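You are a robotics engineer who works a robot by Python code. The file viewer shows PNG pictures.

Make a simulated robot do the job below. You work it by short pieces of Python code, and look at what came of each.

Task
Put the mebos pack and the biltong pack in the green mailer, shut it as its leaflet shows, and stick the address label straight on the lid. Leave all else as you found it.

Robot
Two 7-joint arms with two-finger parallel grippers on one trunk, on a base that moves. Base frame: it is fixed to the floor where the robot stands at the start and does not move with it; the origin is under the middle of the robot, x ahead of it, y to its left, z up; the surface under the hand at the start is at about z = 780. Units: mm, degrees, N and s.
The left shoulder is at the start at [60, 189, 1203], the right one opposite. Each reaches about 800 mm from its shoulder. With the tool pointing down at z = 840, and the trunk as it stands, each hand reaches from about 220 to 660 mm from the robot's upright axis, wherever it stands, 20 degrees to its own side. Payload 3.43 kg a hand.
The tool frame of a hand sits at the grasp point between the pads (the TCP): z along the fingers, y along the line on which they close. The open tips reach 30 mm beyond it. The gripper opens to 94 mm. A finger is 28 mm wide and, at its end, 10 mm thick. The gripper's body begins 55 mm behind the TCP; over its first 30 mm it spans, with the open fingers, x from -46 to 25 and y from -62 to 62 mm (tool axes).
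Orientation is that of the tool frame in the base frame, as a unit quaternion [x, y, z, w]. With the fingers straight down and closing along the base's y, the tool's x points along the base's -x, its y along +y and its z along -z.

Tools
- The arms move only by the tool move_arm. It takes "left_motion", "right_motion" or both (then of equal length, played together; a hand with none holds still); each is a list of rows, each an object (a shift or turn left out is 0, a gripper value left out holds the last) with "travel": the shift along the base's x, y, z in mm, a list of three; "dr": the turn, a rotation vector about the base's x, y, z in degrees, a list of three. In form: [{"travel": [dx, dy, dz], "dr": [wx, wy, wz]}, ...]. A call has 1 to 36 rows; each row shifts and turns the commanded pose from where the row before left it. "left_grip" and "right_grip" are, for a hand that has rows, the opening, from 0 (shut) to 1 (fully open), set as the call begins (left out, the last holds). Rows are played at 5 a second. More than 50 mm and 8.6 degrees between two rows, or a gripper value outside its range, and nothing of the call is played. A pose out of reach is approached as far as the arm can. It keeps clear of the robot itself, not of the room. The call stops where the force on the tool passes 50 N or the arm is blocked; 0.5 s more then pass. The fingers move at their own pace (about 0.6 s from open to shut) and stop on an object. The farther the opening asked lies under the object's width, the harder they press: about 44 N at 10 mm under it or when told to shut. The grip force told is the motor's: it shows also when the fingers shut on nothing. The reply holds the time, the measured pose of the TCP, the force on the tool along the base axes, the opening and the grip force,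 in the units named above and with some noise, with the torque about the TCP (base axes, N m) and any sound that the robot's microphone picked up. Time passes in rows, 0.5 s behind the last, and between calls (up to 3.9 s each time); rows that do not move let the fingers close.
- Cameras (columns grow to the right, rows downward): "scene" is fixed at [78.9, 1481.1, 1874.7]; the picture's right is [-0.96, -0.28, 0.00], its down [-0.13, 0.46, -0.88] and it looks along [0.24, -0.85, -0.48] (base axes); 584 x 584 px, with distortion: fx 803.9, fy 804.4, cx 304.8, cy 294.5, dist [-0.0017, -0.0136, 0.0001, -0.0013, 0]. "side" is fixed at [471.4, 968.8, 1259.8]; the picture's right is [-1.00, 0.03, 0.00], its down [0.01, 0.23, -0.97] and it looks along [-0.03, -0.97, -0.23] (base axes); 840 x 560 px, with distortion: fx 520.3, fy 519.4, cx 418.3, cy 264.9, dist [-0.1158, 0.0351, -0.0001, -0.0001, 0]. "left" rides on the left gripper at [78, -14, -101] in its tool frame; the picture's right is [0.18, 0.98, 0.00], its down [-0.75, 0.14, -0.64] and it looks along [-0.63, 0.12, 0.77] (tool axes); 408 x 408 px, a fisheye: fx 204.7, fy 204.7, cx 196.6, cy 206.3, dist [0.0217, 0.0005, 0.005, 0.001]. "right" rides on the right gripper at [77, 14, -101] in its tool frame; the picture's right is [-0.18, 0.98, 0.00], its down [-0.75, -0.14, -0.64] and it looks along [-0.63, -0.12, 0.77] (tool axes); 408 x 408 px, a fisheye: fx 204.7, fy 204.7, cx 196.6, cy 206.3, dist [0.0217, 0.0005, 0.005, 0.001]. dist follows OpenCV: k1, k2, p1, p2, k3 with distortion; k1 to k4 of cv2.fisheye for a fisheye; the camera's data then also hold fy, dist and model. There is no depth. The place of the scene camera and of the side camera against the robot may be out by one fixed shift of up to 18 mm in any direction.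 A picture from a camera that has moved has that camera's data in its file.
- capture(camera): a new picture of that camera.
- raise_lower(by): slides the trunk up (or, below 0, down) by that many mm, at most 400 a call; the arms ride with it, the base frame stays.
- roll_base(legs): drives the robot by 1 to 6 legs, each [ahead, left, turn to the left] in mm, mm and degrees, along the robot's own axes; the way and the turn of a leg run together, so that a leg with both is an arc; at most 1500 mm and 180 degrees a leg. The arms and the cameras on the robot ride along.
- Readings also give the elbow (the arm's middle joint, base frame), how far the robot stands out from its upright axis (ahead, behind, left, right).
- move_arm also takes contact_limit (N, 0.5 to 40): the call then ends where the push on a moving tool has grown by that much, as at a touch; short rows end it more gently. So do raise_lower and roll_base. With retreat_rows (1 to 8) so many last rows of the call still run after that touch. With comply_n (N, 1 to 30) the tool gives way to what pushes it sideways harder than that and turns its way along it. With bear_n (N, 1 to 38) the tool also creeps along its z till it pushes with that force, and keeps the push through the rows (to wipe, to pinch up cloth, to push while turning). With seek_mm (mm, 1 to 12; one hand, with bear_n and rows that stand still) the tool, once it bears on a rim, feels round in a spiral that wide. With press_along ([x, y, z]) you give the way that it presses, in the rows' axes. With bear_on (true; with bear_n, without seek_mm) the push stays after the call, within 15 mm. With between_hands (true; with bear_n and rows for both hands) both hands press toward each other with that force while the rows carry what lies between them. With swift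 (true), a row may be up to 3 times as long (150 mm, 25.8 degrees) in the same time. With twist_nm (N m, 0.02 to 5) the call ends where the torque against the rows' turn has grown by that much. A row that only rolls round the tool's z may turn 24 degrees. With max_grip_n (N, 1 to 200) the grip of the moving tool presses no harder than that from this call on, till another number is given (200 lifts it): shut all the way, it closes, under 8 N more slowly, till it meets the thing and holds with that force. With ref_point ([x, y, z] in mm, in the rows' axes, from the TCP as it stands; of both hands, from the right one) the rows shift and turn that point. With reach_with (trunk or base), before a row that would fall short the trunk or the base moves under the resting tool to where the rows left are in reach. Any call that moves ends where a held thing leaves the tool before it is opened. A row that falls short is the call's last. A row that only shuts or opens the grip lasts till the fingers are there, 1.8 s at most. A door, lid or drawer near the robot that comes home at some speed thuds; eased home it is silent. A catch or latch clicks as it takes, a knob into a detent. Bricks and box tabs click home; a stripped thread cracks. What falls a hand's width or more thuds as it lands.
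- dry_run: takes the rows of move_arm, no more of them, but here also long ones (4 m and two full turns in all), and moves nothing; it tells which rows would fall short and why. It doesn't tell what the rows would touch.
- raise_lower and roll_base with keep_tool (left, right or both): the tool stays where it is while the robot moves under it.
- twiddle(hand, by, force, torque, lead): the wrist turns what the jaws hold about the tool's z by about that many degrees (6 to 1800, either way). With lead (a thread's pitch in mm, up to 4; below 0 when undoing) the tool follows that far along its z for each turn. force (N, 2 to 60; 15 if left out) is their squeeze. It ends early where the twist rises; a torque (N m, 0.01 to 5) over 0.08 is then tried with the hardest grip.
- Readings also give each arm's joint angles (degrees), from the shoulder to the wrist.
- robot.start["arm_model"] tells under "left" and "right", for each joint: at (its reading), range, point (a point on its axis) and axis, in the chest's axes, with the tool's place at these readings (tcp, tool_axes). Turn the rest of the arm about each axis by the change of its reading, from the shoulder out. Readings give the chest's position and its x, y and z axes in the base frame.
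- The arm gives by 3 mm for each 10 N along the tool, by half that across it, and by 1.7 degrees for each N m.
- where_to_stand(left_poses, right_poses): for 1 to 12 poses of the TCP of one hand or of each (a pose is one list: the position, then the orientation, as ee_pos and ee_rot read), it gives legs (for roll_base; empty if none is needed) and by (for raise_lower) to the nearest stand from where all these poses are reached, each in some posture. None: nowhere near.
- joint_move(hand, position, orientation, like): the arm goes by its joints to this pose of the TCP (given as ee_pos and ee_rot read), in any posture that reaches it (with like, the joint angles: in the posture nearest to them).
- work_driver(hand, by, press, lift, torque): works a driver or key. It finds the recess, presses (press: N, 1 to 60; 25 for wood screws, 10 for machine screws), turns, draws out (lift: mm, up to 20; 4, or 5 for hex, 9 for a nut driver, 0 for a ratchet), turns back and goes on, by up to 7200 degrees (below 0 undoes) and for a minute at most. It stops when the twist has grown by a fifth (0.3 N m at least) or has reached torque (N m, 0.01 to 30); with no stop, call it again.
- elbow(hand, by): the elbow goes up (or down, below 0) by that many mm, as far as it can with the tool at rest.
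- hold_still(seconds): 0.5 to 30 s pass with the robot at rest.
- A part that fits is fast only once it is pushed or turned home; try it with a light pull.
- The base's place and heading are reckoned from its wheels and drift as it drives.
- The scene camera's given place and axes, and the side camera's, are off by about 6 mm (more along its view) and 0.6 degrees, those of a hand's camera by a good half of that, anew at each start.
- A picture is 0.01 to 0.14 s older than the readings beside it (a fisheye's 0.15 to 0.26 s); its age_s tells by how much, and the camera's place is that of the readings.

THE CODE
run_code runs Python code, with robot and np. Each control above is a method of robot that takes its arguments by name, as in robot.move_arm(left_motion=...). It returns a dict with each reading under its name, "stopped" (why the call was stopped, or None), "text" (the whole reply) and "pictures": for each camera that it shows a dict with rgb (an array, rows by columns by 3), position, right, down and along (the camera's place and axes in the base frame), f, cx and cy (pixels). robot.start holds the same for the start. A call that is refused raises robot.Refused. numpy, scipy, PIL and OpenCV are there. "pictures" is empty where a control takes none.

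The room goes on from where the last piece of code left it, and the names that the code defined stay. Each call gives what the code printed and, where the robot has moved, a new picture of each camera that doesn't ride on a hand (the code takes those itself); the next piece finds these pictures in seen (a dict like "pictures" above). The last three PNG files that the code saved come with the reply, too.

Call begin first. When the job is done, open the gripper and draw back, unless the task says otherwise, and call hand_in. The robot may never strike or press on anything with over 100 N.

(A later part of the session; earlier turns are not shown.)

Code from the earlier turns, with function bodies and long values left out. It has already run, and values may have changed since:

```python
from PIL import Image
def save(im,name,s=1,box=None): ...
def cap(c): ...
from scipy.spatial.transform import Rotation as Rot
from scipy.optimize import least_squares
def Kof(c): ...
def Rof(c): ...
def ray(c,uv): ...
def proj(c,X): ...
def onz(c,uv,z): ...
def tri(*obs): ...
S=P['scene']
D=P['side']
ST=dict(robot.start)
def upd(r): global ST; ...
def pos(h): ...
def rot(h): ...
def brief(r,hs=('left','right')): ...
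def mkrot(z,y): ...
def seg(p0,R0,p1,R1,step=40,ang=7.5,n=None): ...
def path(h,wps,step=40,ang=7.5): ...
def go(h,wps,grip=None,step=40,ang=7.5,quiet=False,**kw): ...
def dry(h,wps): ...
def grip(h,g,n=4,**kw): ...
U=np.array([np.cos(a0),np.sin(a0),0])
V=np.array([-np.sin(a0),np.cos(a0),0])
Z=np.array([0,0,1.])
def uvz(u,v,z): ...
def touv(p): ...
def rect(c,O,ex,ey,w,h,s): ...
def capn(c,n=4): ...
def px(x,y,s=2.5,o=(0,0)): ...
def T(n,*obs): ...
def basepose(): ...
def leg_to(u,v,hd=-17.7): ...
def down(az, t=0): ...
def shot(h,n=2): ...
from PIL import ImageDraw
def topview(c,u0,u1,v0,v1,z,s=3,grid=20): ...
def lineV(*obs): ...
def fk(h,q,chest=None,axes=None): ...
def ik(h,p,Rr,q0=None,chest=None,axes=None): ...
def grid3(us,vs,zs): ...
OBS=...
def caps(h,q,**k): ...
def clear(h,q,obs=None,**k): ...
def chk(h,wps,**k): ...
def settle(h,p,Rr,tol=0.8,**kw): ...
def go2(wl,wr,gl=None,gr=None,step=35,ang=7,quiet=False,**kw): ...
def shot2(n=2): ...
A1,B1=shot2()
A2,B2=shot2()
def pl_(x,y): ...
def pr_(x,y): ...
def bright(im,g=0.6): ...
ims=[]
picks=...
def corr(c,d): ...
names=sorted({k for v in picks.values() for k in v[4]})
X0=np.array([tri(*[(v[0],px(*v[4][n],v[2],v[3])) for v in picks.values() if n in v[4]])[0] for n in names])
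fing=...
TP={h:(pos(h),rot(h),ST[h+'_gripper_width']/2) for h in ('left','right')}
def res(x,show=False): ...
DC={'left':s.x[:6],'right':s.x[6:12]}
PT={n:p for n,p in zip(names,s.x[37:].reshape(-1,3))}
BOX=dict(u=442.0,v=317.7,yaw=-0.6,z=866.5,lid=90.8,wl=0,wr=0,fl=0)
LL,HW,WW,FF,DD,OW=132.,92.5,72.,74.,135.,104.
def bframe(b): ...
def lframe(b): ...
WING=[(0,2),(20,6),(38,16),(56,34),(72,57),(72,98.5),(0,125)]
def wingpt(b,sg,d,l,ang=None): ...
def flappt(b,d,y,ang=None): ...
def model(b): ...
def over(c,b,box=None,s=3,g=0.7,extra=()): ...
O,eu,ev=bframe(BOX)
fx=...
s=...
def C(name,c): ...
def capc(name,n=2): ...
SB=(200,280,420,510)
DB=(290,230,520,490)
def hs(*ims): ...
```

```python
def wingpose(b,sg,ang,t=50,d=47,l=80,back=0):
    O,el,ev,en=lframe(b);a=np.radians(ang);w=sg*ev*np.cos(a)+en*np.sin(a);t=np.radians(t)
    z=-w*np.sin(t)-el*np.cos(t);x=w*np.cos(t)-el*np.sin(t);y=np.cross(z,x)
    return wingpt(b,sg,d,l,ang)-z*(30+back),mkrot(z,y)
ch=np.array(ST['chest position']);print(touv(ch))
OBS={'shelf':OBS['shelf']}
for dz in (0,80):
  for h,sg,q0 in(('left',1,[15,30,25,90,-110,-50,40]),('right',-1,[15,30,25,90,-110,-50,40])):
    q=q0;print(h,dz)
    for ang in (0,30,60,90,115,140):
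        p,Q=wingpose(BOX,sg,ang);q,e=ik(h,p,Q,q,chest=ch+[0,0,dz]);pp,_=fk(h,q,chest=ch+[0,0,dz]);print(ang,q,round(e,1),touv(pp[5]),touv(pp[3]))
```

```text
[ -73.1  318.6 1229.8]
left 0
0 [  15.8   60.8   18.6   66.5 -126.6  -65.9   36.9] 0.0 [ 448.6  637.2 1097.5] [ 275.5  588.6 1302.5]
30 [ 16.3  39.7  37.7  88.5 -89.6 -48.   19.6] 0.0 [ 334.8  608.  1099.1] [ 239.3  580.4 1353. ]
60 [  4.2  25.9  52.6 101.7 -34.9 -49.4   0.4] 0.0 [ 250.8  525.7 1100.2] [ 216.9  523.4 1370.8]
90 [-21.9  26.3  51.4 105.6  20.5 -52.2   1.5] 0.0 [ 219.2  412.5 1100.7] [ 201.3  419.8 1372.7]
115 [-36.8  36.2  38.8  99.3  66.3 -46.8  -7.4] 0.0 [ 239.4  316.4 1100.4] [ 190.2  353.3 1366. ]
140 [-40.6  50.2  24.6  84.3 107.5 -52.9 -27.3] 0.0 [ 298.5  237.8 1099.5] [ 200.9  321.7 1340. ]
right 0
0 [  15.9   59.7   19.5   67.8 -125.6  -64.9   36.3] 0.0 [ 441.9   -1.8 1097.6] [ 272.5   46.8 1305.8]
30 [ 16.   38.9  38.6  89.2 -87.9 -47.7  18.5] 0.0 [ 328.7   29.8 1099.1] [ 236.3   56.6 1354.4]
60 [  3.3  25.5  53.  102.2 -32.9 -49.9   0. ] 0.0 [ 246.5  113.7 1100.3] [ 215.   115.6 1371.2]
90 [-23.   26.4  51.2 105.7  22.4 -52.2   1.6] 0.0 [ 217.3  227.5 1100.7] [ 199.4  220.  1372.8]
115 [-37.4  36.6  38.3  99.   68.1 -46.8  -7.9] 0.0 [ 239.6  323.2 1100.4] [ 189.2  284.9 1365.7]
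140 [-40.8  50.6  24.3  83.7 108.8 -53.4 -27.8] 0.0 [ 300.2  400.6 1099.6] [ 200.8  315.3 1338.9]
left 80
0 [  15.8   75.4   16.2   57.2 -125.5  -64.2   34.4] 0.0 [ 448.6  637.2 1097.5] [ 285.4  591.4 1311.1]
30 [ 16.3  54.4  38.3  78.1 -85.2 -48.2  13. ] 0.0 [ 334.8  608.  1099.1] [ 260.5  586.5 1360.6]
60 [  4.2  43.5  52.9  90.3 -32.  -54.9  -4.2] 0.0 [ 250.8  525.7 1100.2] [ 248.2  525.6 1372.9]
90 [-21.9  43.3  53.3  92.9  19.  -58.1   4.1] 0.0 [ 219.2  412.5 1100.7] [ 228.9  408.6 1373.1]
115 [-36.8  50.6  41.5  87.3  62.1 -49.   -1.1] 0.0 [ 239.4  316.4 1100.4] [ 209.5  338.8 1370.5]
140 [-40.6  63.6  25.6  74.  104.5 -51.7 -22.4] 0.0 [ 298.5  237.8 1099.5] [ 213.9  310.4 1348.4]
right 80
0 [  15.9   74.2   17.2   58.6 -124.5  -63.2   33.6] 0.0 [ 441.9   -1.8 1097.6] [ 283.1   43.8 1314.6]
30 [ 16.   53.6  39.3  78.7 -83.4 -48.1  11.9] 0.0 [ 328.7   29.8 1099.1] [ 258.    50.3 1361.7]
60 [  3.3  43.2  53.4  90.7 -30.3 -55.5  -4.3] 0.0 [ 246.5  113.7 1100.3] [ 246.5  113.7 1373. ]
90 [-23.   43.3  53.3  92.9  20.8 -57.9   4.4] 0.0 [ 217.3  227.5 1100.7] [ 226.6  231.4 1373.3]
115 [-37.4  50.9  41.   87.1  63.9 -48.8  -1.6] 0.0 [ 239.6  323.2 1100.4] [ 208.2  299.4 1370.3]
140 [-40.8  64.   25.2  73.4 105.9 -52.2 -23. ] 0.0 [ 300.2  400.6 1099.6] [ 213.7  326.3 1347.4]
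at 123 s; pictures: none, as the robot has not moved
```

```python
def wpath(b,sg,t,lean=38):
    out=[wingpose(b,sg,a,t,50,92) for a in (0,15,30,45,60,70,80,92)]
    for ph in np.linspace(90,90-lean,5)[1:]: out.append(wingpose(dict(b,lid=ph),sg,92,t,50,92))
    return out
for du,dz,t in((0,80,25),(-70,80,25),(-70,80,32),(-70,150,28)):
    print('---',du,dz,t);q=[15,70,10,60,-150,-43,70];cc=ch+du*U+dz*Z
    for p,Q in wpath(BOX,1,t):
        q,e=ik('left',p,Q,q,chest=cc);pp,_=fk('left',q,chest=cc);print(q,round(e,1),touv(pp[5]),touv(pp[3]))
```

```text
--- 0 80 25
[   6.6   60.1   18.2   71.5 -140.8  -41.4   50.8] 0.0 [ 448.8  559.5 1171.4] [ 283.8  540.8 1387.7]
[   6.5   52.6   24.9   79.2 -127.1  -31.5   50.4] 0.0 [ 410.1  554.8 1172. ] [ 272.5  539.4 1406.9]
[   5.    44.1   35.4   82.4 -108.4  -23.8   46.7] 0.0 [ 373.9  540.3 1172.5] [ 257.6  530.4 1418.9]
[  1.7  33.6  50.8  79.5 -87.7 -18.   43.2] 0.0 [ 342.8  516.9 1172.9] [ 234.9  514.  1423.3]
[ -3.4  22.6  67.8  72.1 -69.1 -11.9  44. ] 0.0 [ 318.7  486.2 1173.2] [ 204.7  493.4 1420.8]
[ -7.7  15.7  79.2  64.7 -58.9  -6.4  47.2] 0.0 [ 307.5  462.7 1173.4] [ 182.1  480.1 1414.9]
[-12.3  10.   90.   55.3 -52.7   0.8  54.4] 0.0 [ 300.5  437.7 1173.5] [ 159.5  468.8 1404.8]
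[-17.7   8.7  95.   48.1 -56.7   9.3  74. ] 0.0 [ 298.   406.5 1173.5] [ 147.5  455.1 1395.7]
[ -20.9    9.5   95.    59.6 -142.8   20.5  163.6] 0.0 [ 245.5  407.1 1142.7] [ 145.4  445.6 1393.4]
[ -25.9   16.    95.    62.  -146.    37.3  172. ] 9.0 [ 207.   398.8 1109.2] [ 146.9  428.2 1373.5]
[ -32.1   26.4   95.    57.2 -140.2   50.5  172. ] 25.6 [ 179.1  385.1 1070.4] [ 144.6  406.8 1340. ]
[ -35.9   35.9   95.    48.6 -135.4   55.   172. ] 44.2 [ 169.2  373.4 1038.3] [ 139.5  395.1 1308.5]
--- -70 80 25
[   5.7   76.7    5.7   51.3 -148.9  -54.2   63.8] 0.0 [ 448.8  559.5 1171.4] [ 230.6  538.  1333.4]
[   5.6   66.6   12.7   64.2 -140.1  -40.4   67.3] 0.0 [ 410.1  554.8 1172. ] [ 222.3  536.7 1368.8]
[   4.3   58.6   19.3   73.1 -127.7  -28.8   68.9] 0.0 [ 374.   540.3 1172.5] [ 212.9  528.6 1392.2]
[   1.4   50.8   28.6   76.5 -111.2  -19.3   68.2] 0.0 [ 342.8  516.9 1172.9] [ 200.9  513.7 1405.8]
[ -2.8  42.   42.2  73.1 -94.9 -11.4  69.6] 0.0 [ 318.7  486.2 1173.2] [ 183.   493.3 1409.6]
[ -6.3  37.3  50.3  69.2 -86.3  -6.   73.5] 0.0 [ 307.5  462.7 1173.4] [ 170.2  478.3 1408.5]
[-10.1  34.6  55.5  65.8 -80.   -0.3  79.7] 0.0 [ 300.5  437.7 1173.5] [ 160.5  463.  1406.1]
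[-14.6  34.7  56.4  63.6 -73.2   6.9  87.8] 0.0 [ 298.   406.5 1173.5] [ 155.8  444.  1403.2]
[ -16.7   19.5   95.    36.4 -112.3   10.8  128. ] 0.0 [ 245.4  407.1 1142.7] [  90.8  454.  1362.3]
[ -19.    22.7   95.    43.9 -149.1   27.3  167.5] 0.0 [ 202.6  407.5 1106.3] [  91.   446.2 1352.1]
[ -22.7   31.3   95.    42.8 -150.1   43.3  172. ] 7.6 [ 169.3  400.5 1065. ] [  90.6  433.6 1324. ]
[ -26.2   43.8   95.    33.7 -147.1   55.   172. ] 18.0 [ 146.7  392.5 1019. ] [  84.3  423.4 1282.6]
--- -70 80 32
[   8.4   80.1    4.9   48.  -142.7  -59.3   58.3] 0.0 [ 448.9  584.7 1157.7] [ 229.9  552.8 1317. ]
[   8.5   67.7   13.9   63.1 -130.9  -44.    57.4] 0.0 [ 403.7  579.2 1158.4] [ 221.3  552.3 1359.3]
[   7.2   57.8   23.3   72.2 -113.6  -32.2   53.2] 0.0 [ 361.4  562.3 1159. ] [ 210.   543.6 1385. ]
[  4.   47.4  37.2  73.7 -90.9 -23.7  46.2] 0.0 [ 324.9  534.9 1159.5] [ 193.2  526.  1398. ]
[ -1.1  36.   55.7  67.  -67.2 -16.4  40.8] 0.0 [ 296.8  499.  1159.9] [ 166.5  501.9 1399.3]
[ -5.4  28.3  70.   57.5 -52.7 -10.1  39.4] 0.0 [ 283.7  471.6 1160. ] [ 142.   485.3 1392.6]
[-10.1  21.3  87.3  40.4 -45.7  -0.4  45.5] 0.0 [ 275.5  442.3 1160.1] [ 109.6  472.3 1374.4]
[-15.7  20.7  95.   28.3 -56.4  10.7  70.7] 0.0 [ 272.6  405.9 1160.2] [  92.7  457.  1358.7]
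[ -18.    20.5   95.    41.1 -141.7   20.6  158.6] 0.0 [ 222.8  406.4 1125. ] [  90.4  449.8 1359.4]
[ -20.6   26.5   95.    44.5 -152.    38.2  172. ] 1.4 [ 183.7  405.4 1085.5] [  91.4  440.4 1339.7]
[ -24.9   37.4   95.    38.9 -148.4   52.4  172. ] 13.3 [ 155.6  395.1 1041.3] [  88.   426.6 1303.5]
[ -26.4   48.1   95.    27.4 -146.5   55.   172. ] 32.8 [ 152.4  389.2 1007.4] [  81.8  424.3 1268.4]
--- -70 150 28
[   6.9   93.7    0.9   37.8 -146.5  -57.2   62. ] 0.0 [ 448.9  570.5 1166. ] [ 227.4  544.2 1322.7]
[   6.9   79.7   11.6   54.4 -134.6  -40.6   61.1] 0.0 [ 407.3  565.5 1166.5] [ 227.6  544.2 1370.5]
[   5.5   69.8   21.9   62.7 -117.5  -28.8   57.5] 0.0 [ 368.5  549.9 1167.1] [ 220.9  536.  1395.9]
[  2.5  59.6  37.1  62.3 -96.  -20.5  51.9] 0.0 [ 335.   524.7 1167.5] [ 205.9  519.4 1407.7]
[ -2.1  49.5  55.9  53.6 -76.1 -13.3  50.2] 0.0 [ 309.2  491.8 1167.9] [ 180.   496.9 1408. ]
[ -5.9  44.1  67.8  44.8 -65.4  -7.5  52.4] 0.0 [ 297.1  466.6 1168.1] [ 159.1  481.3 1402.8]
[-10.1  40.9  78.   34.1 -58.9  -0.3  58.6] 0.0 [ 289.6  439.7 1168.2] [ 138.3  467.  1393.4]
[-15.   40.9  84.   23.7 -55.7   9.1  70.2] 0.0 [ 286.9  406.3 1168.2] [ 122.4  451.  1381.1]
[ -17.3   39.7   95.    20.4 -134.5   15.6  150.9] 0.0 [ 235.5  406.8 1135.5] [  96.8  450.3 1366.1]
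[ -19.6   45.2   95.    23.7 -151.4   32.3  170.4] 0.0 [ 193.9  407.2 1097.5] [  92.2  443.7 1347.8]
[ -23.2   57.    95.    15.9 -149.9   45.5  172. ] 6.3 [ 161.4  401.3 1053.1] [  78.2  437.1 1310.2]
[ -25.9   72.7   93.6    2.  -148.2   55.   172. ] 9.5 [ 135.2  399.9 1007.3] [  55.3  438.9 1265. ]
at 123 s; pictures: none, as the robot has not moved
```

```python
go2([(uvz(330,600,1130),down(-70,40))],[(uvz(380,70,1080),down(70,40))],quiet=True)
r=upd(robot.raise_lower(by=50))
b=basepose();r=upd(robot.roll_base(legs=[[-52,0,0]]));b=basepose();print(touv([b[0],b[1],0]),b[2])
r=upd(robot.joint_move(hand='left',position=uvz(330,600,1150).tolist(),orientation=down(-80,42).as_quat().tolist(),like=[20,60,15,70,-135,-60,45]));brief(r)
print(touv(ST['chest position']))
```

```text
stopped=None t=125.3
 left p=[504.1, 460.3, 1118.4] z=[0.05, -0.64, -0.76] y=[1.0, 0.07, 0.01] F=[-0.1, -0.2, -0.3] M=[0.02, 0.0, 0.0] w=93.4 g=0.0 j=[34.3, 20.0, 26.0, 101.0, 49.9, 55.4, -140.2]
 right p=[383.3, -48.3, 1078.9] z=[0.39, 0.51, -0.76] y=[-0.79, 0.61, 0.0] F=[0.3, -0.6, -0.7] M=[0.0, -0.03, -0.02] w=93.7 g=0.1 j=[27.4, 29.3, 25.3, 94.7, -126.0, -52.1, 40.1]
 # left hand out of reach, approached as far as the arm can: row 4 (row 4: joint 6 at its end (1 is at the shoulder); short by 21.0 mm and 2.0 degrees)
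 # left joints allow a turn about the tool's z of: [30.0, -310.0]
 # right joints allow a turn about the tool's z of: [130.0, -220.0]
[-127.3  321.     0. ] -17.8
stopped=None t=132.5
 left p=[497.2, 470.7, 1149.7] z=[-0.09, -0.66, -0.74] y=[0.99, -0.14, -0.0] F=[-0.2, 0.9, 1.0] M=[0.02, -0.04, 0.03] w=93.4 g=0.0 j=[31.6, 41.1, 8.0, 94.3, -135.9, -63.2, 38.4]
 right p=[334.3, -33.8, 1129.2] z=[0.39, 0.51, -0.77] y=[-0.79, 0.61, 0.0] F=[-0.1, -0.2, 0.5] M=[-0.02, -0.01, 0.01] w=93.7 g=0.0 j=[27.4, 28.2, 28.6, 92.4, -126.0, -52.1, 40.1]
[-126.4  319.9 1302.8]
at 132 s; pictures: scene, side
```

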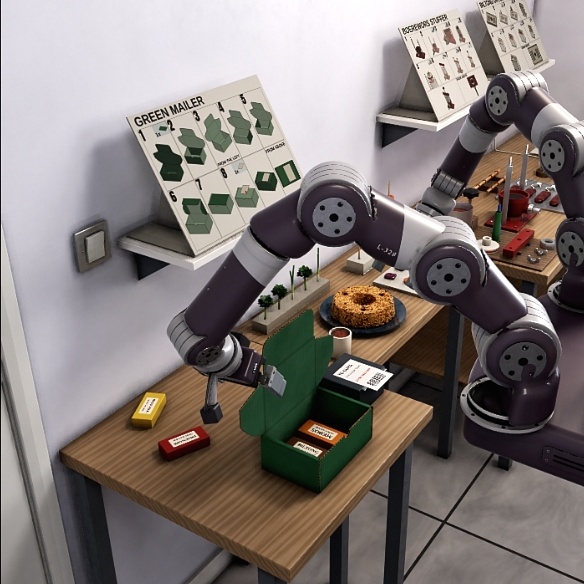

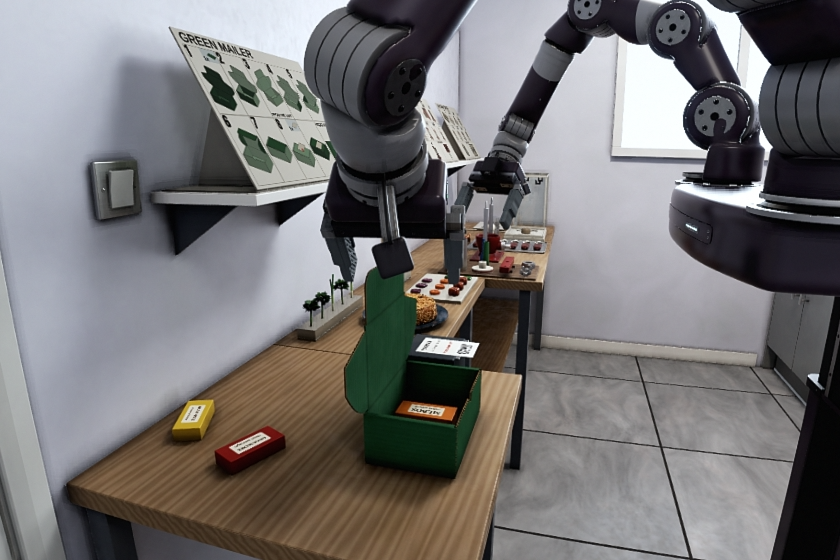

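```python
TW=42
wl=wingpose(BOX,1,0,TW,50,88,50);wr=wingpose(BOX,-1,0,TW,50,88,50)
print(touv(wl[0]),touv(wr[0]))
r=go2([(wl[0]+40*V+30*Z,wl[1]),wl],[(wr[0]-40*V+30*Z,wr[1]),wr],gl=0.3,gr=0.3,step=30,ang=6)
def look(b=None,hands=True,boxl=(60,0,330,260),boxr=(60,0,330,260),wait=0.6):
    global cS,cD,cL,cR
    upd(robot.hold_still(seconds=wait));b=b or BOX
    cS,cD=capc('scene',1),capc('side',1)
    if hands: cL,cR=capc('left'),capc('right')
    show(b,hands,boxl,boxr)
def show(b,hands=True,boxl=(60,0,330,260),boxr=(60,0,330,260)):
    save(hs(over(cS,b,SB,3.6),over(cD,b,DB,3.2)),'a.png')
    if hands: save(hs(over(cL,b,boxl,3.2),over(cR,b,boxr,3.2)),'b.png')
look()
```

```text
[ 446.1  513.7 1013.9] [ 442.   121.7 1013.9]
stopped=None t=135.5
 left p=[577.9, 352.5, 1015.4] z=[-0.22, -0.63, -0.74] y=[0.95, -0.32, -0.01] F=[-0.2, -0.2, 0.2] M=[-0.04, -0.03, 0.01] w=48.5 g=0.1 j=[15.6, 77.1, 1.6, 56.4, -136.0, -67.3, 48.2]
 right p=[457.0, -17.5, 1015.3] z=[0.2, 0.64, -0.74] y=[-0.95, 0.31, 0.01] F=[0.4, -0.3, -0.3] M=[0.0, 0.01, 0.0] w=28.6 g=0.2 j=[15.8, 71.4, 13.0, 50.4, -135.5, -67.0, 48.6]
 # left joints allow a turn about the tool's z of: [220.0, -120.0]
 # right joints allow a turn about the tool's z of: [120.0, -230.0]
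at 136 s; pictures: scene, side, a.png, b.png
```

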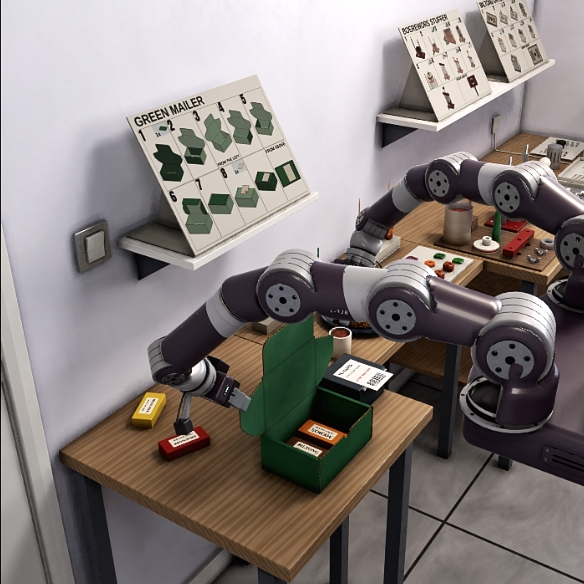

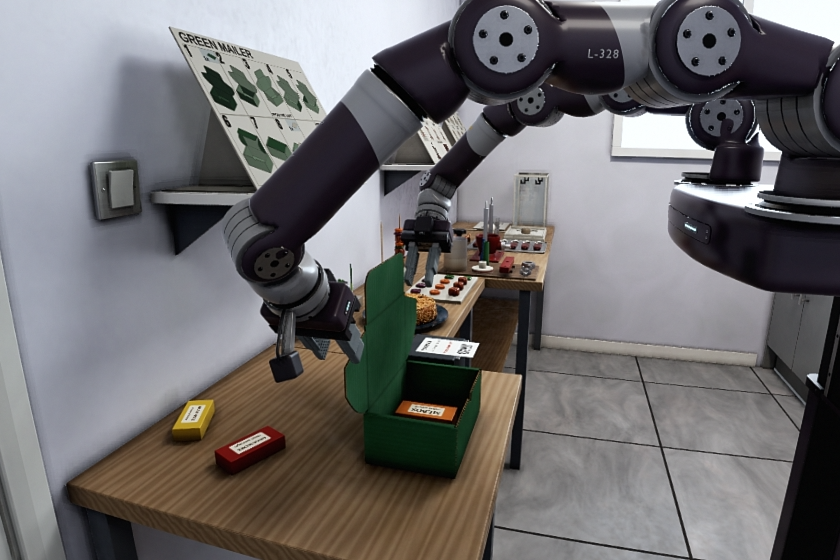

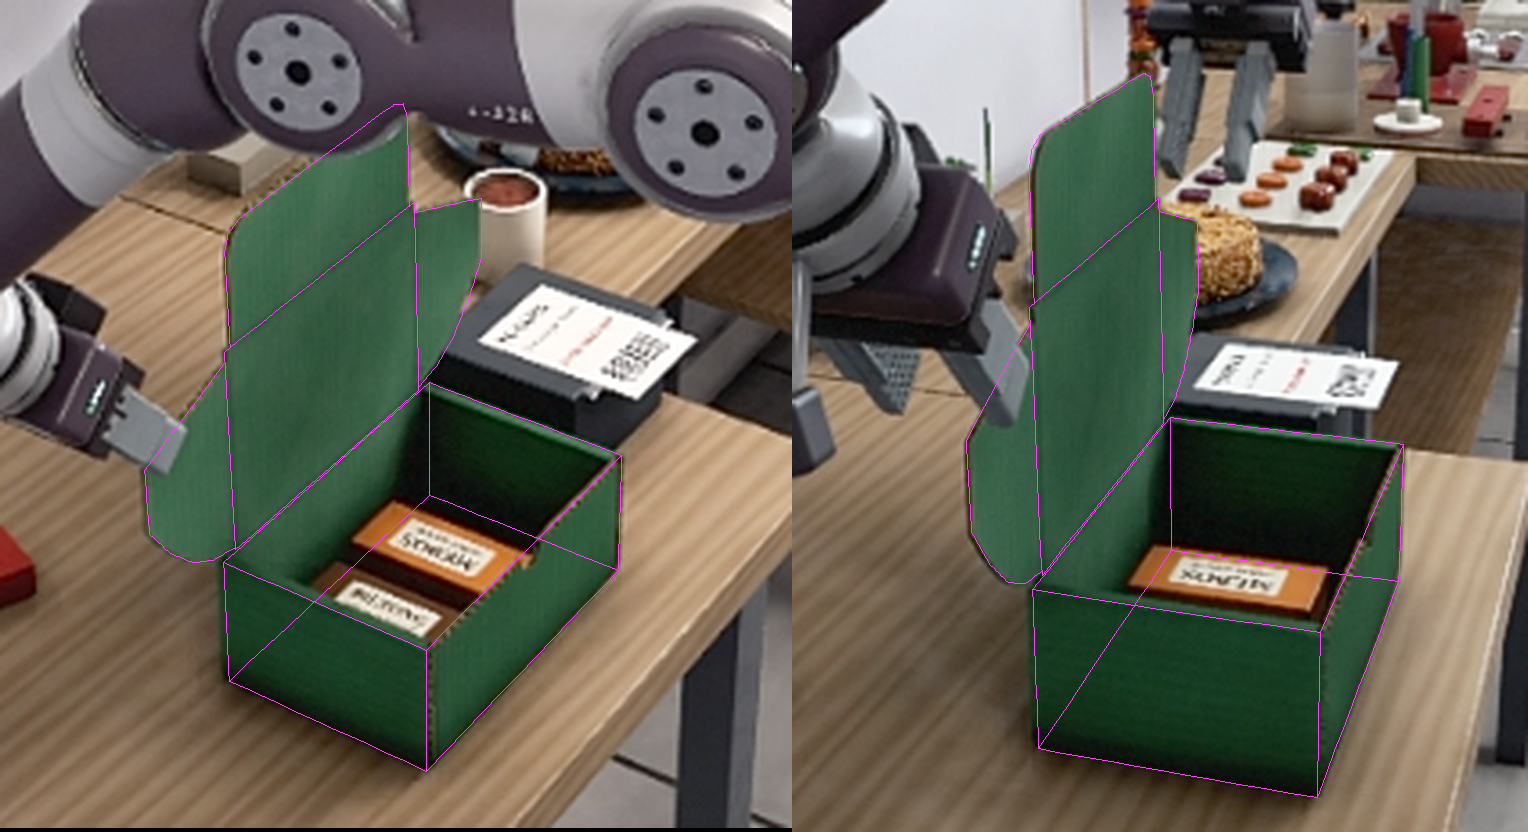

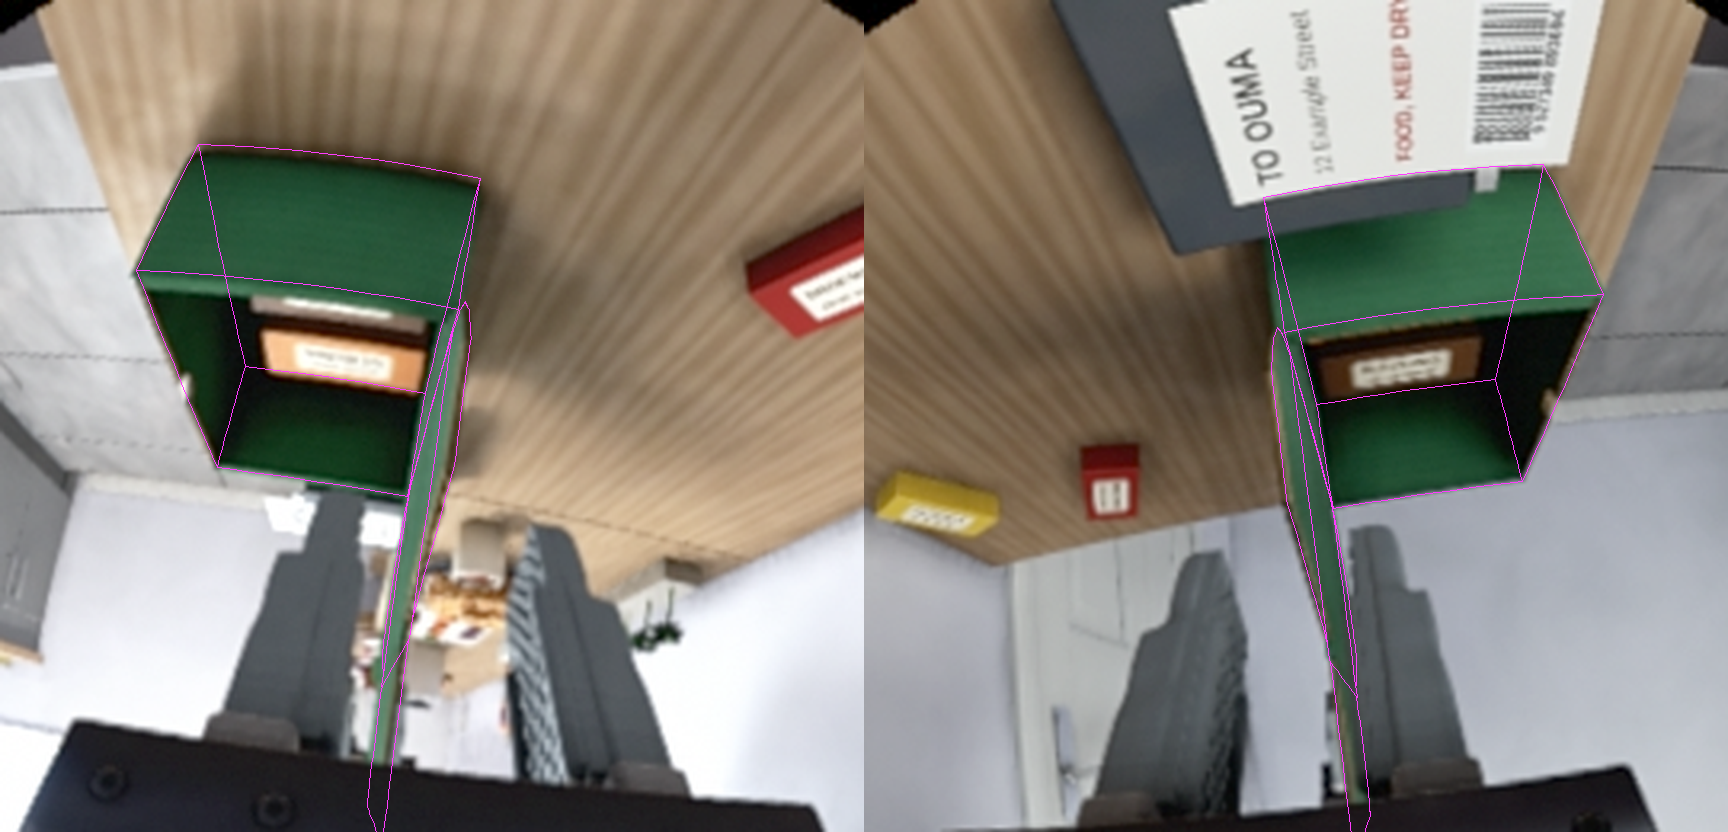

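```python
BOX['yaw']=-0.3
def fine2(wl,wr,it=2,tol=0.9):
    for i in range(it):
        upd(robot.hold_still(seconds=0.5))
        e=[np.linalg.norm(w[0]-pos(h)) for h,w in(('left',wl),('right',wr))];a=[np.degrees((w[1]*rot(h).inv()).magnitude()) for h,w in(('left',wl),('right',wr))]
        if max(e)<tol and max(a)<0.5:break
        go2([wl],[wr],quiet=True)
    print('err',touv(pos('left')-wl[0]),touv(pos('right')-wr[0]),np.round(a,2).tolist())
wl=wingpose(BOX,1,0,TW,50,88);wr=wingpose(BOX,-1,0,TW,50,88)
r=go2([wl],[wr],gl=0.25,gr=0.25,step=10);fine2(wl,wr)
def grip2(gl,gr,n=6,**kw):
    z=[{'travel':[0,0,0]}]*n;r=upd(robot.move_arm(left_motion=z,right_motion=z,left_grip=gl,right_grip=gr,**kw));brief(r);return r
r=upd(robot.hold_still(seconds=1.5));brief(r)
r=grip2(0,0,10,max_grip_n=14)
look()
```

```text
stopped=None t=138.6
 left p=[573.5, 325.3, 975.0] z=[-0.22, -0.63, -0.74] y=[0.95, -0.31, -0.01] F=[-0.1, 0.3, 0.2] M=[0.02, 0.0, 0.02] w=27.5 g=0.0 j=[12.5, 82.5, 2.1, 52.7, -133.6, -64.0, 48.2]
 right p=[469.7, 14.1, 976.6] z=[0.2, 0.64, -0.75] y=[-0.95, 0.31, 0.01] F=[-0.4, -1.3, -0.1] M=[0.03, 0.01, 0.0] w=23.4 g=0.0 j=[12.1, 76.8, 13.1, 47.4, -133.2, -63.3, 48.7]
 # left joints allow a turn about the tool's z of: [220.0, -120.0]
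 # right joints allow a turn about the tool's z of: [120.0, -230.0]
err [-0.7 -0.7  1.5] [1.1 1.5 0.3] [0.26, 0.43]
stopped=None t=142.8
 left p=[568.4, 321.7, 978.2] z=[-0.21, -0.63, -0.75] y=[0.95, -0.31, -0.01] F=[0.5, -0.3, 0.1] M=[-0.02, 0.0, 0.0] w=23.6 g=0.0 j=[12.3, 80.5, 3.1, 54.9, -132.9, -62.7, 47.5]
 right p=[470.2, 14.1, 976.9] z=[0.19, 0.64, -0.75] y=[-0.95, 0.31, 0.01] F=[0.5, -0.1, -0.4] M=[0.0, -0.01, -0.01] w=23.4 g=0.0 j=[12.1, 77.0, 12.8, 47.1, -133.7, -63.9, 49.0]
stopped=None t=145.9
 left p=[569.5, 321.8, 979.2] z=[-0.22, -0.63, -0.74] y=[0.95, -0.31, -0.02] F=[-0.8, -1.8, 0.9] M=[-0.03, -0.08, -0.01] w=2.4 g=17.8 j=[12.2, 81.0, 2.7, 54.2, -133.4, -63.3, 47.9]
 right p=[470.0, 14.8, 977.3] z=[0.2, 0.64, -0.74] y=[-0.95, 0.31, 0.01] F=[2.5, 2.2, 1.3] M=[-0.05, -0.01, -0.07] w=2.0 g=23.5 j=[12.1, 76.7, 13.0, 47.3, -133.3, -63.7, 48.6]
 # left joints allow a turn about the tool's z of: [220.0, -120.0]
 # right joints allow a turn about the tool's z of: [120.0, -230.0]
at 147 s; pictures: scene, side, a.png, b.png
```

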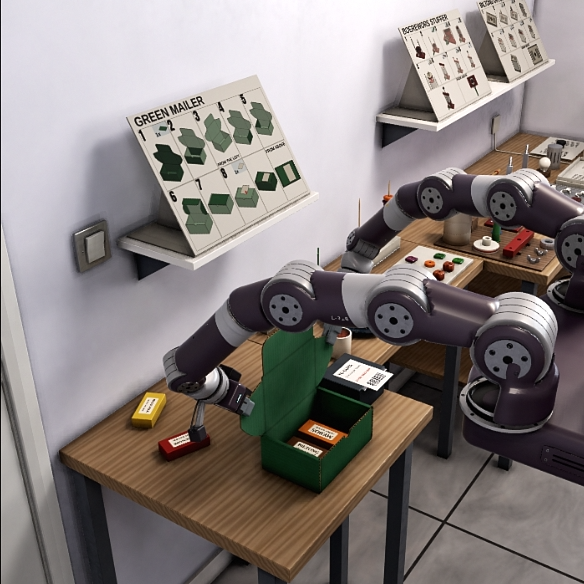

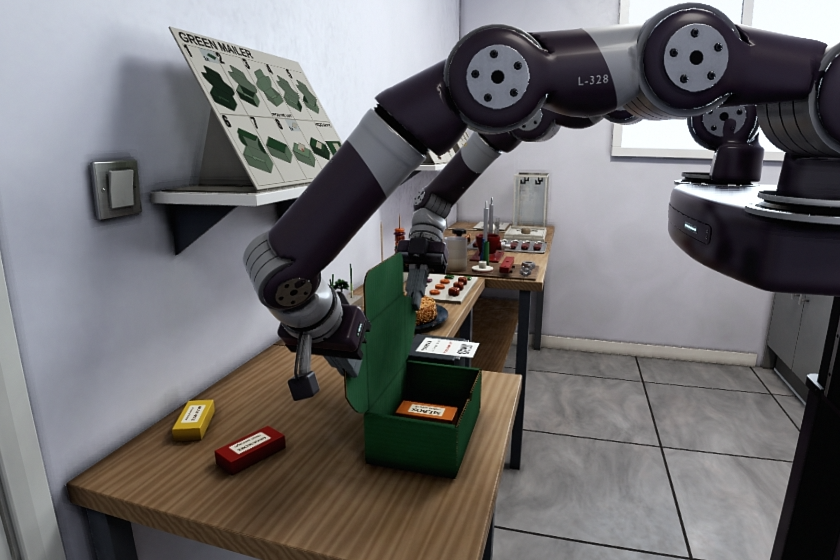

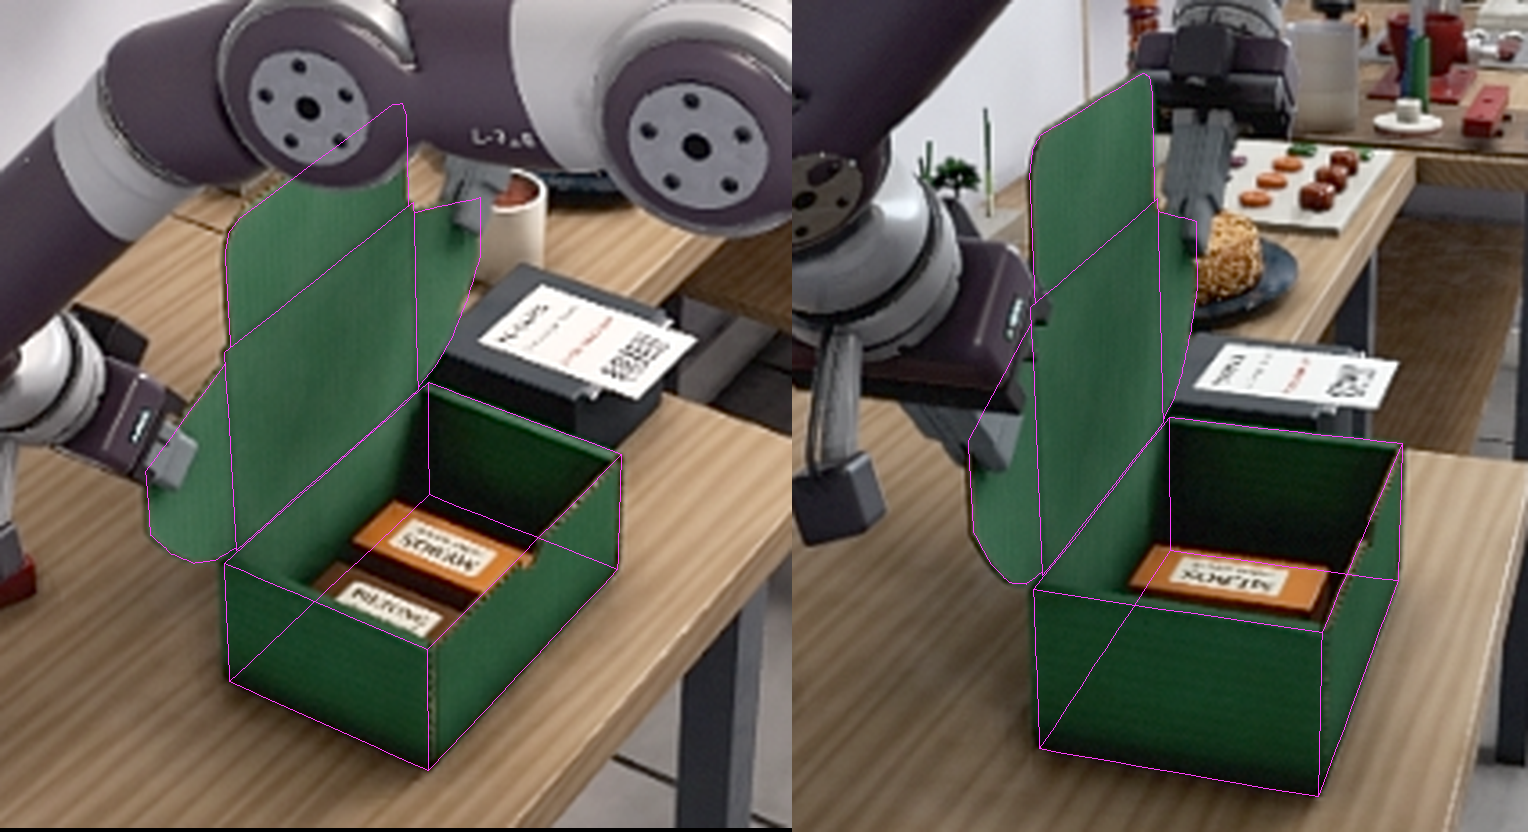

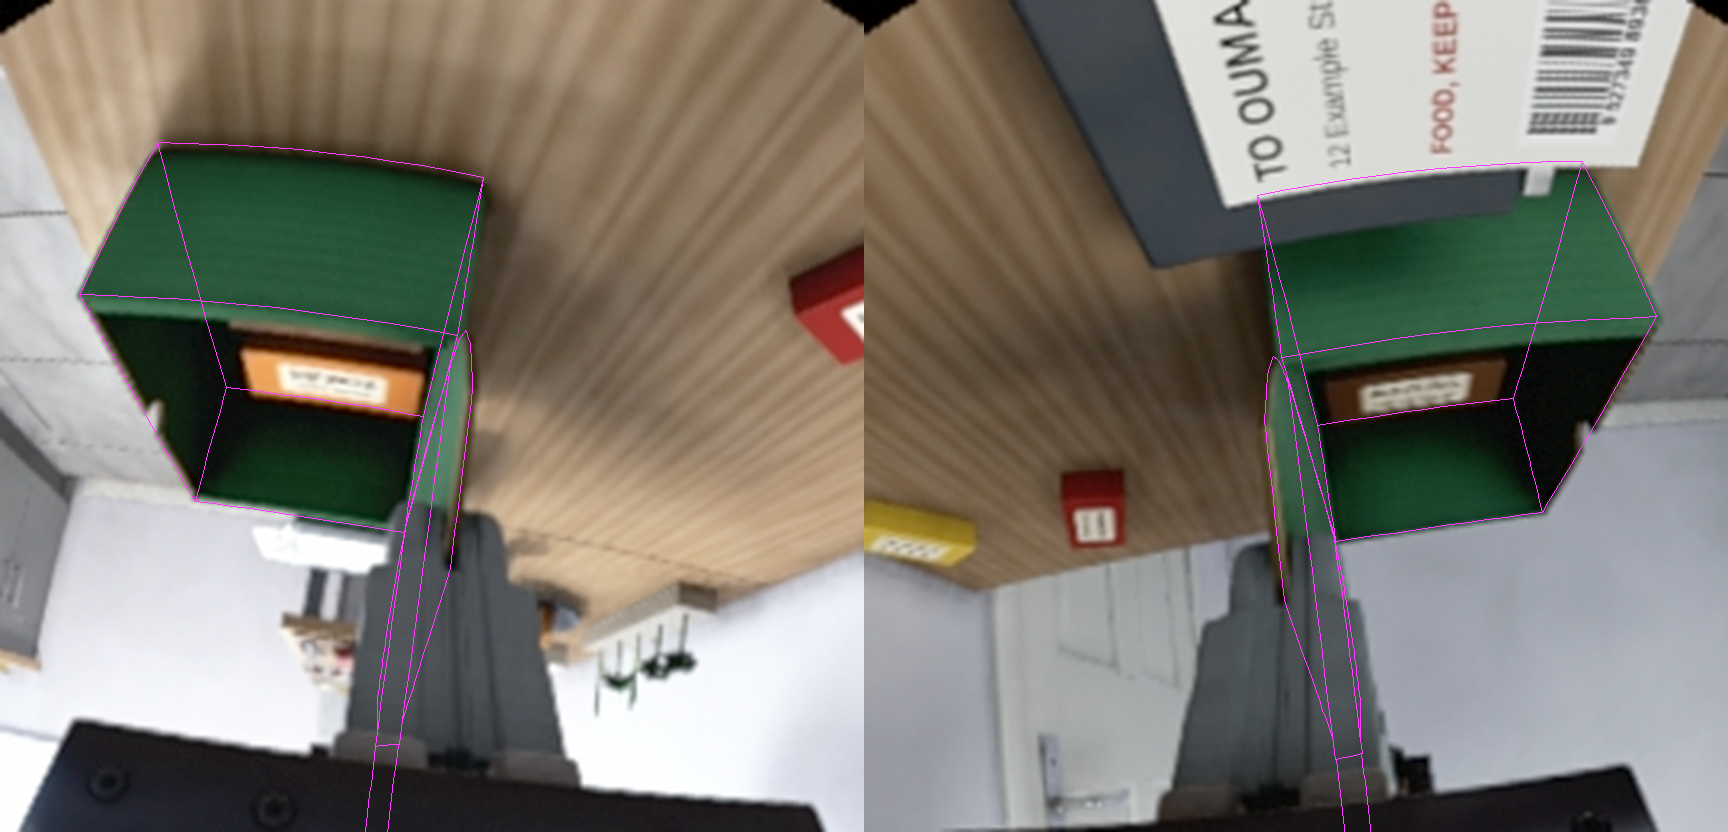

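```python
def arc(h,pt,axis,deg,n):
    p=pos(h);rows=[];dR=Rot.from_rotvec(np.array(axis)*np.radians(deg/n))
    for i in range(n):
        p1=pt+dR.apply(p-pt);rows.append({'travel':(p1-p).tolist(),'dr':(np.array(axis)*deg/n).tolist()});p=p1
    return rows
def forces(t=1.0):
    r=upd(robot.hold_still(seconds=t))
    for h in('left','right'):print('  ',h,'uvz',touv(pos(h)),'F',touv(r[h+'_force']),'M',np.round(touv(r[h+'_moment']),2).tolist(),'w',r[h+'_gripper_width'],r[h+'_gripper_force'],'j',r[h+'_joint angles'])
    for l in r['text'].split('\n'):
        if 'sound' in l or 'click' in l or 'heard' in l:print(l)
def notes(r):
    known=('clock','left_','right_','trunk travel','robot x','stands out','chest ','left joints allow','right joints allow')
    for l in r['text'].split('\n'):
        if l and not l.startswith(known): print(' #',l)
def foldwings(da,n):
    O,el,ev,en=lframe(BOX);a={}
    for h,sg in(('left',1),('right',-1)):
        ax=np.cross(sg*ev,en);a[h+'_motion']=arc(h,wingpt(BOX,sg,0,80),ax,da,n)
    r=upd(robot.move_arm(**a));notes(r);BOX['wl']+=da;BOX['wr']+=da;forces();return r
forces()
for i in range(3):
    r=foldwings(15,5)
    if r['stopped'] or max(np.linalg.norm(ST[h+'_force']) for h in('left','right'))>14:break
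look()
```

```text
left uvz [444.7 479.7 979.2] F [-1.5 -2.1  1.5] M [-0.01, -0.07, -0.02] w 2.4 17.4 j [12.2, 81.0, 2.7, 54.3, -133.4, -63.3, 47.9]
   right uvz [443.3 157.  977.3] F [1.  3.4 2.3] M [0.02, -0.03, -0.08] w 2.0 23.5 j [12.1, 76.7, 13.0, 47.3, -133.3, -63.7, 48.6]
   left uvz [426.8 478.3 979. ] F [-0.6 -3.8  6.4] M [0.01, 0.0, -0.21] w 2.4 17.3 j [12.9, 69.1, 11.6, 70.2, -117.7, -49.1, 41.0]
   right uvz [424.9 159.1 978.6] F [-0.1  1.3  3.5] M [0.13, -0.08, 0.06] w 2.0 23.3 j [12.6, 63.7, 23.8, 61.7, -118.9, -49.7, 43.1]
   left uvz [408.3 472.  979.6] F [1.7 1.4 3.3] M [-0.14, -0.11, -0.03] w 2.4 17.2 j [11.7, 58.8, 21.3, 81.3, -94.2, -39.6, 29.3]
   right uvz [409.5 164.4 978. ] F [ 0.4 -0.5 -0.1] M [0.08, -0.1, 0.07] w 2.0 23.8 j [11.4, 53.1, 34.4, 70.9, -98.0, -39.9, 34.1]
   left uvz [393.8 459.6 979.7] F [-0.5  2.3  2.3] M [-0.08, -0.04, 0.04] w 2.4 17.7 j [8.0, 49.8, 32.5, 86.8, -65.0, -36.2, 15.4]
   right uvz [393.2 176.3 977.8] F [ 0.2 -1.1  2.5] M [0.02, -0.04, 0.04] w 2.0 23.0 j [7.7, 42.5, 47.7, 75.0, -69.9, -34.6, 21.5]
at 155 s; pictures: scene, side, a.png, b.png
```

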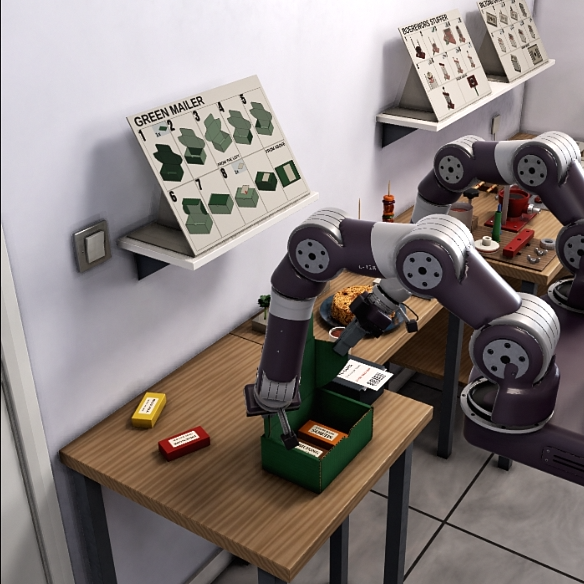

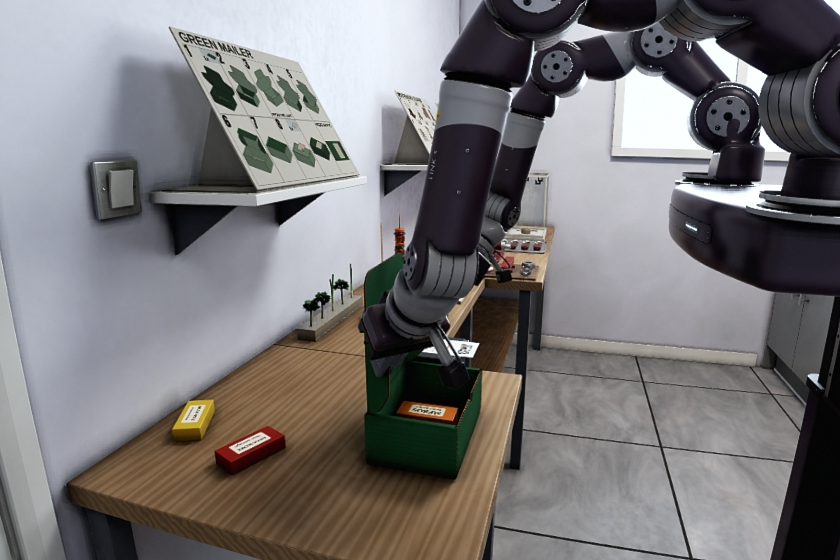

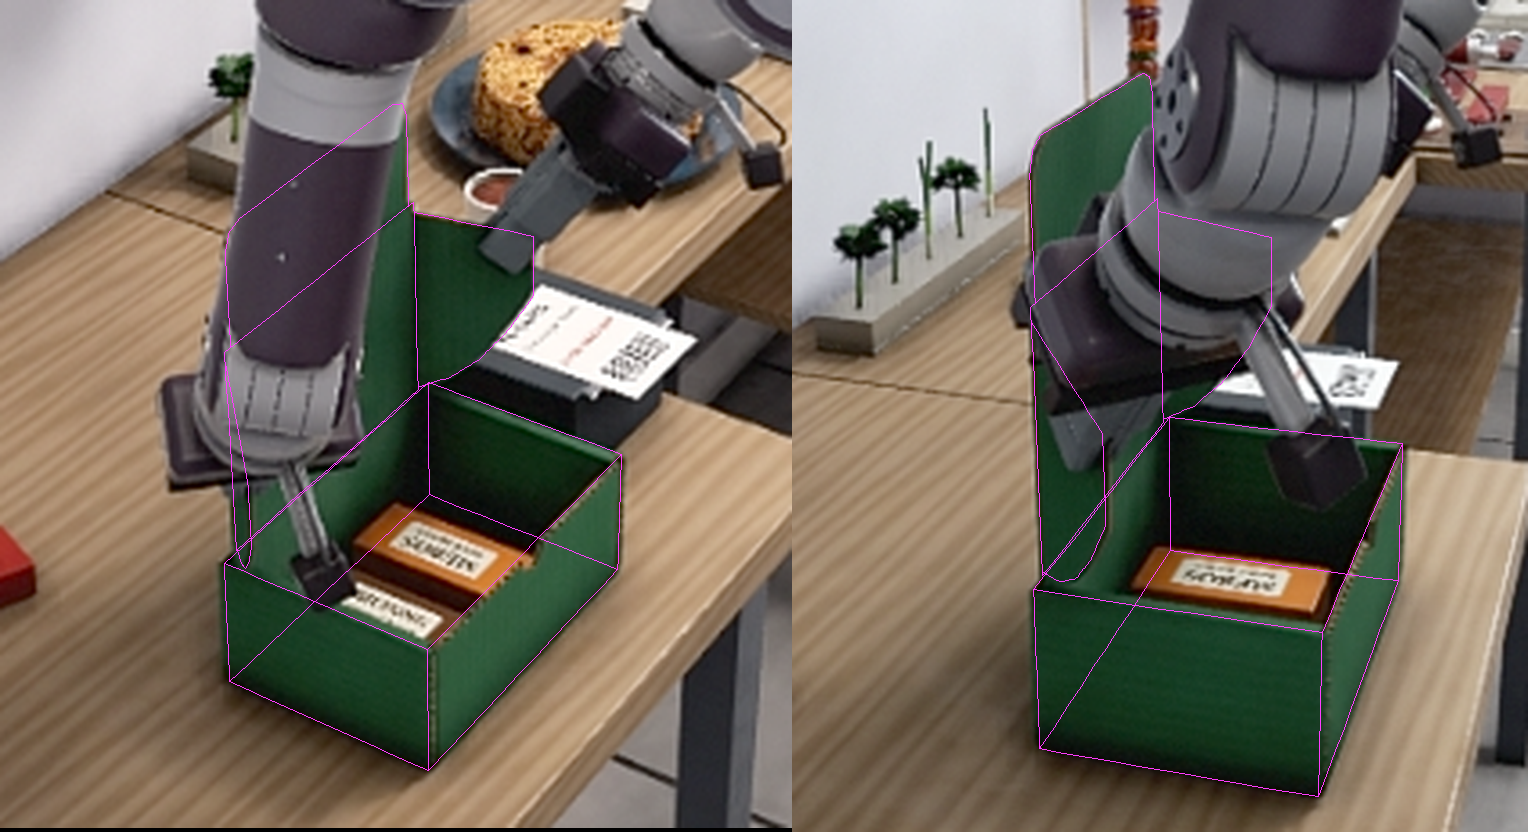

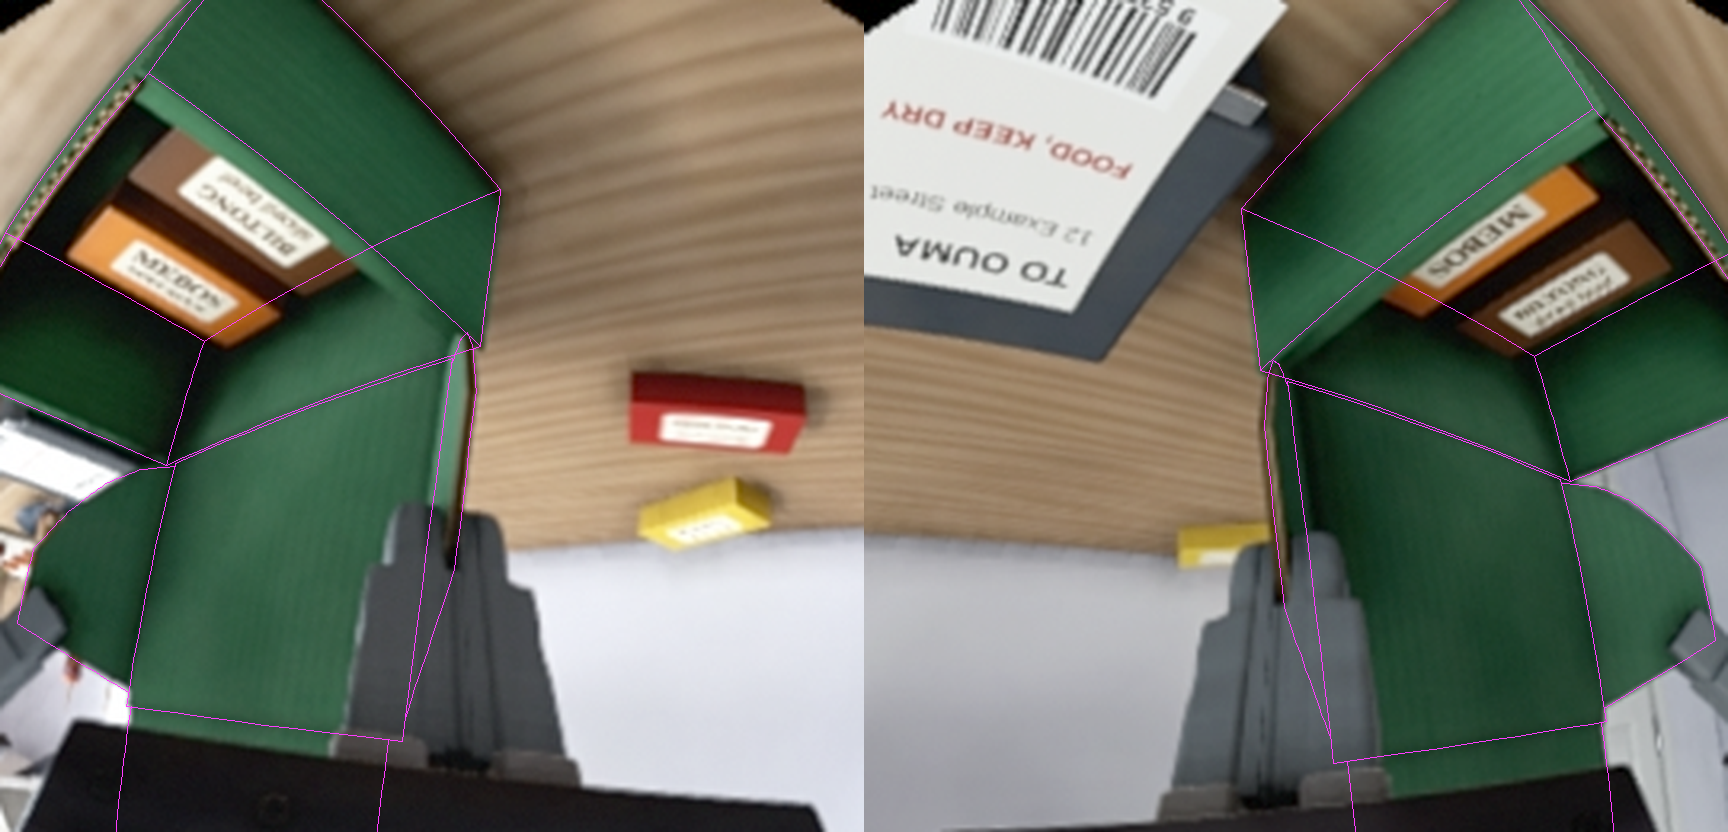

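```python
for i in range(3):
    r=foldwings(15,5)
    if r['stopped'] or max(np.linalg.norm(ST[h+'_force']) for h in('left','right'))>14:break
print(touv(ST['left_elbow']),touv(ST['right_elbow']))
look(boxl=(30,0,360,260),boxr=(30,0,360,260))
```

```text
left uvz [383.1 446.4 978.8] F [-2.   0.4  1.9] M [0.0, -0.1, -0.09] w 2.4 17.2 j [1.7, 43.4, 41.4, 89.1, -36.6, -36.6, 6.0]
   right uvz [384.  190.5 978.9] F [ 0.7 -1.   3.3] M [0.1, -0.15, -0.01] w 2.0 23.1 j [1.2, 34.2, 59.3, 74.9, -40.8, -32.3, 11.5]
   left uvz [378.1 428.3 979.5] F [-1.   0.9 -0.3] M [0.02, -0.13, 0.01] w 2.4 17.5 j [-7.7, 40.0, 45.8, 90.2, -8.6, -37.4, 1.4]
   right uvz [376.7 206.9 978.7] F [ 1.  -1.1  2.4] M [0.08, -0.11, 0.03] w 2.0 23.4 j [-7.9, 29.0, 66.4, 74.2, -9.0, -31.1, 2.4]
   left uvz [372.6 410.5 980.1] F [-2.  -1.6  2.7] M [0.05, -0.12, -0.12] w 2.4 17.2 j [-17.1, 42.0, 43.4, 90.9, 17.7, -38.0, -1.4]
   right uvz [372.4 225.7 978.9] F [ 0.7 -0.1  2.6] M [0.08, -0.16, 0.07] w 2.0 23.1 j [-17.5, 30.1, 65.9, 72.8, 22.7, -30.9, -6.9]
[ 187.3  429.4 1401.2] [ 154.6  199.9 1389.9]
at 164 s; pictures: scene, side, a.png
```

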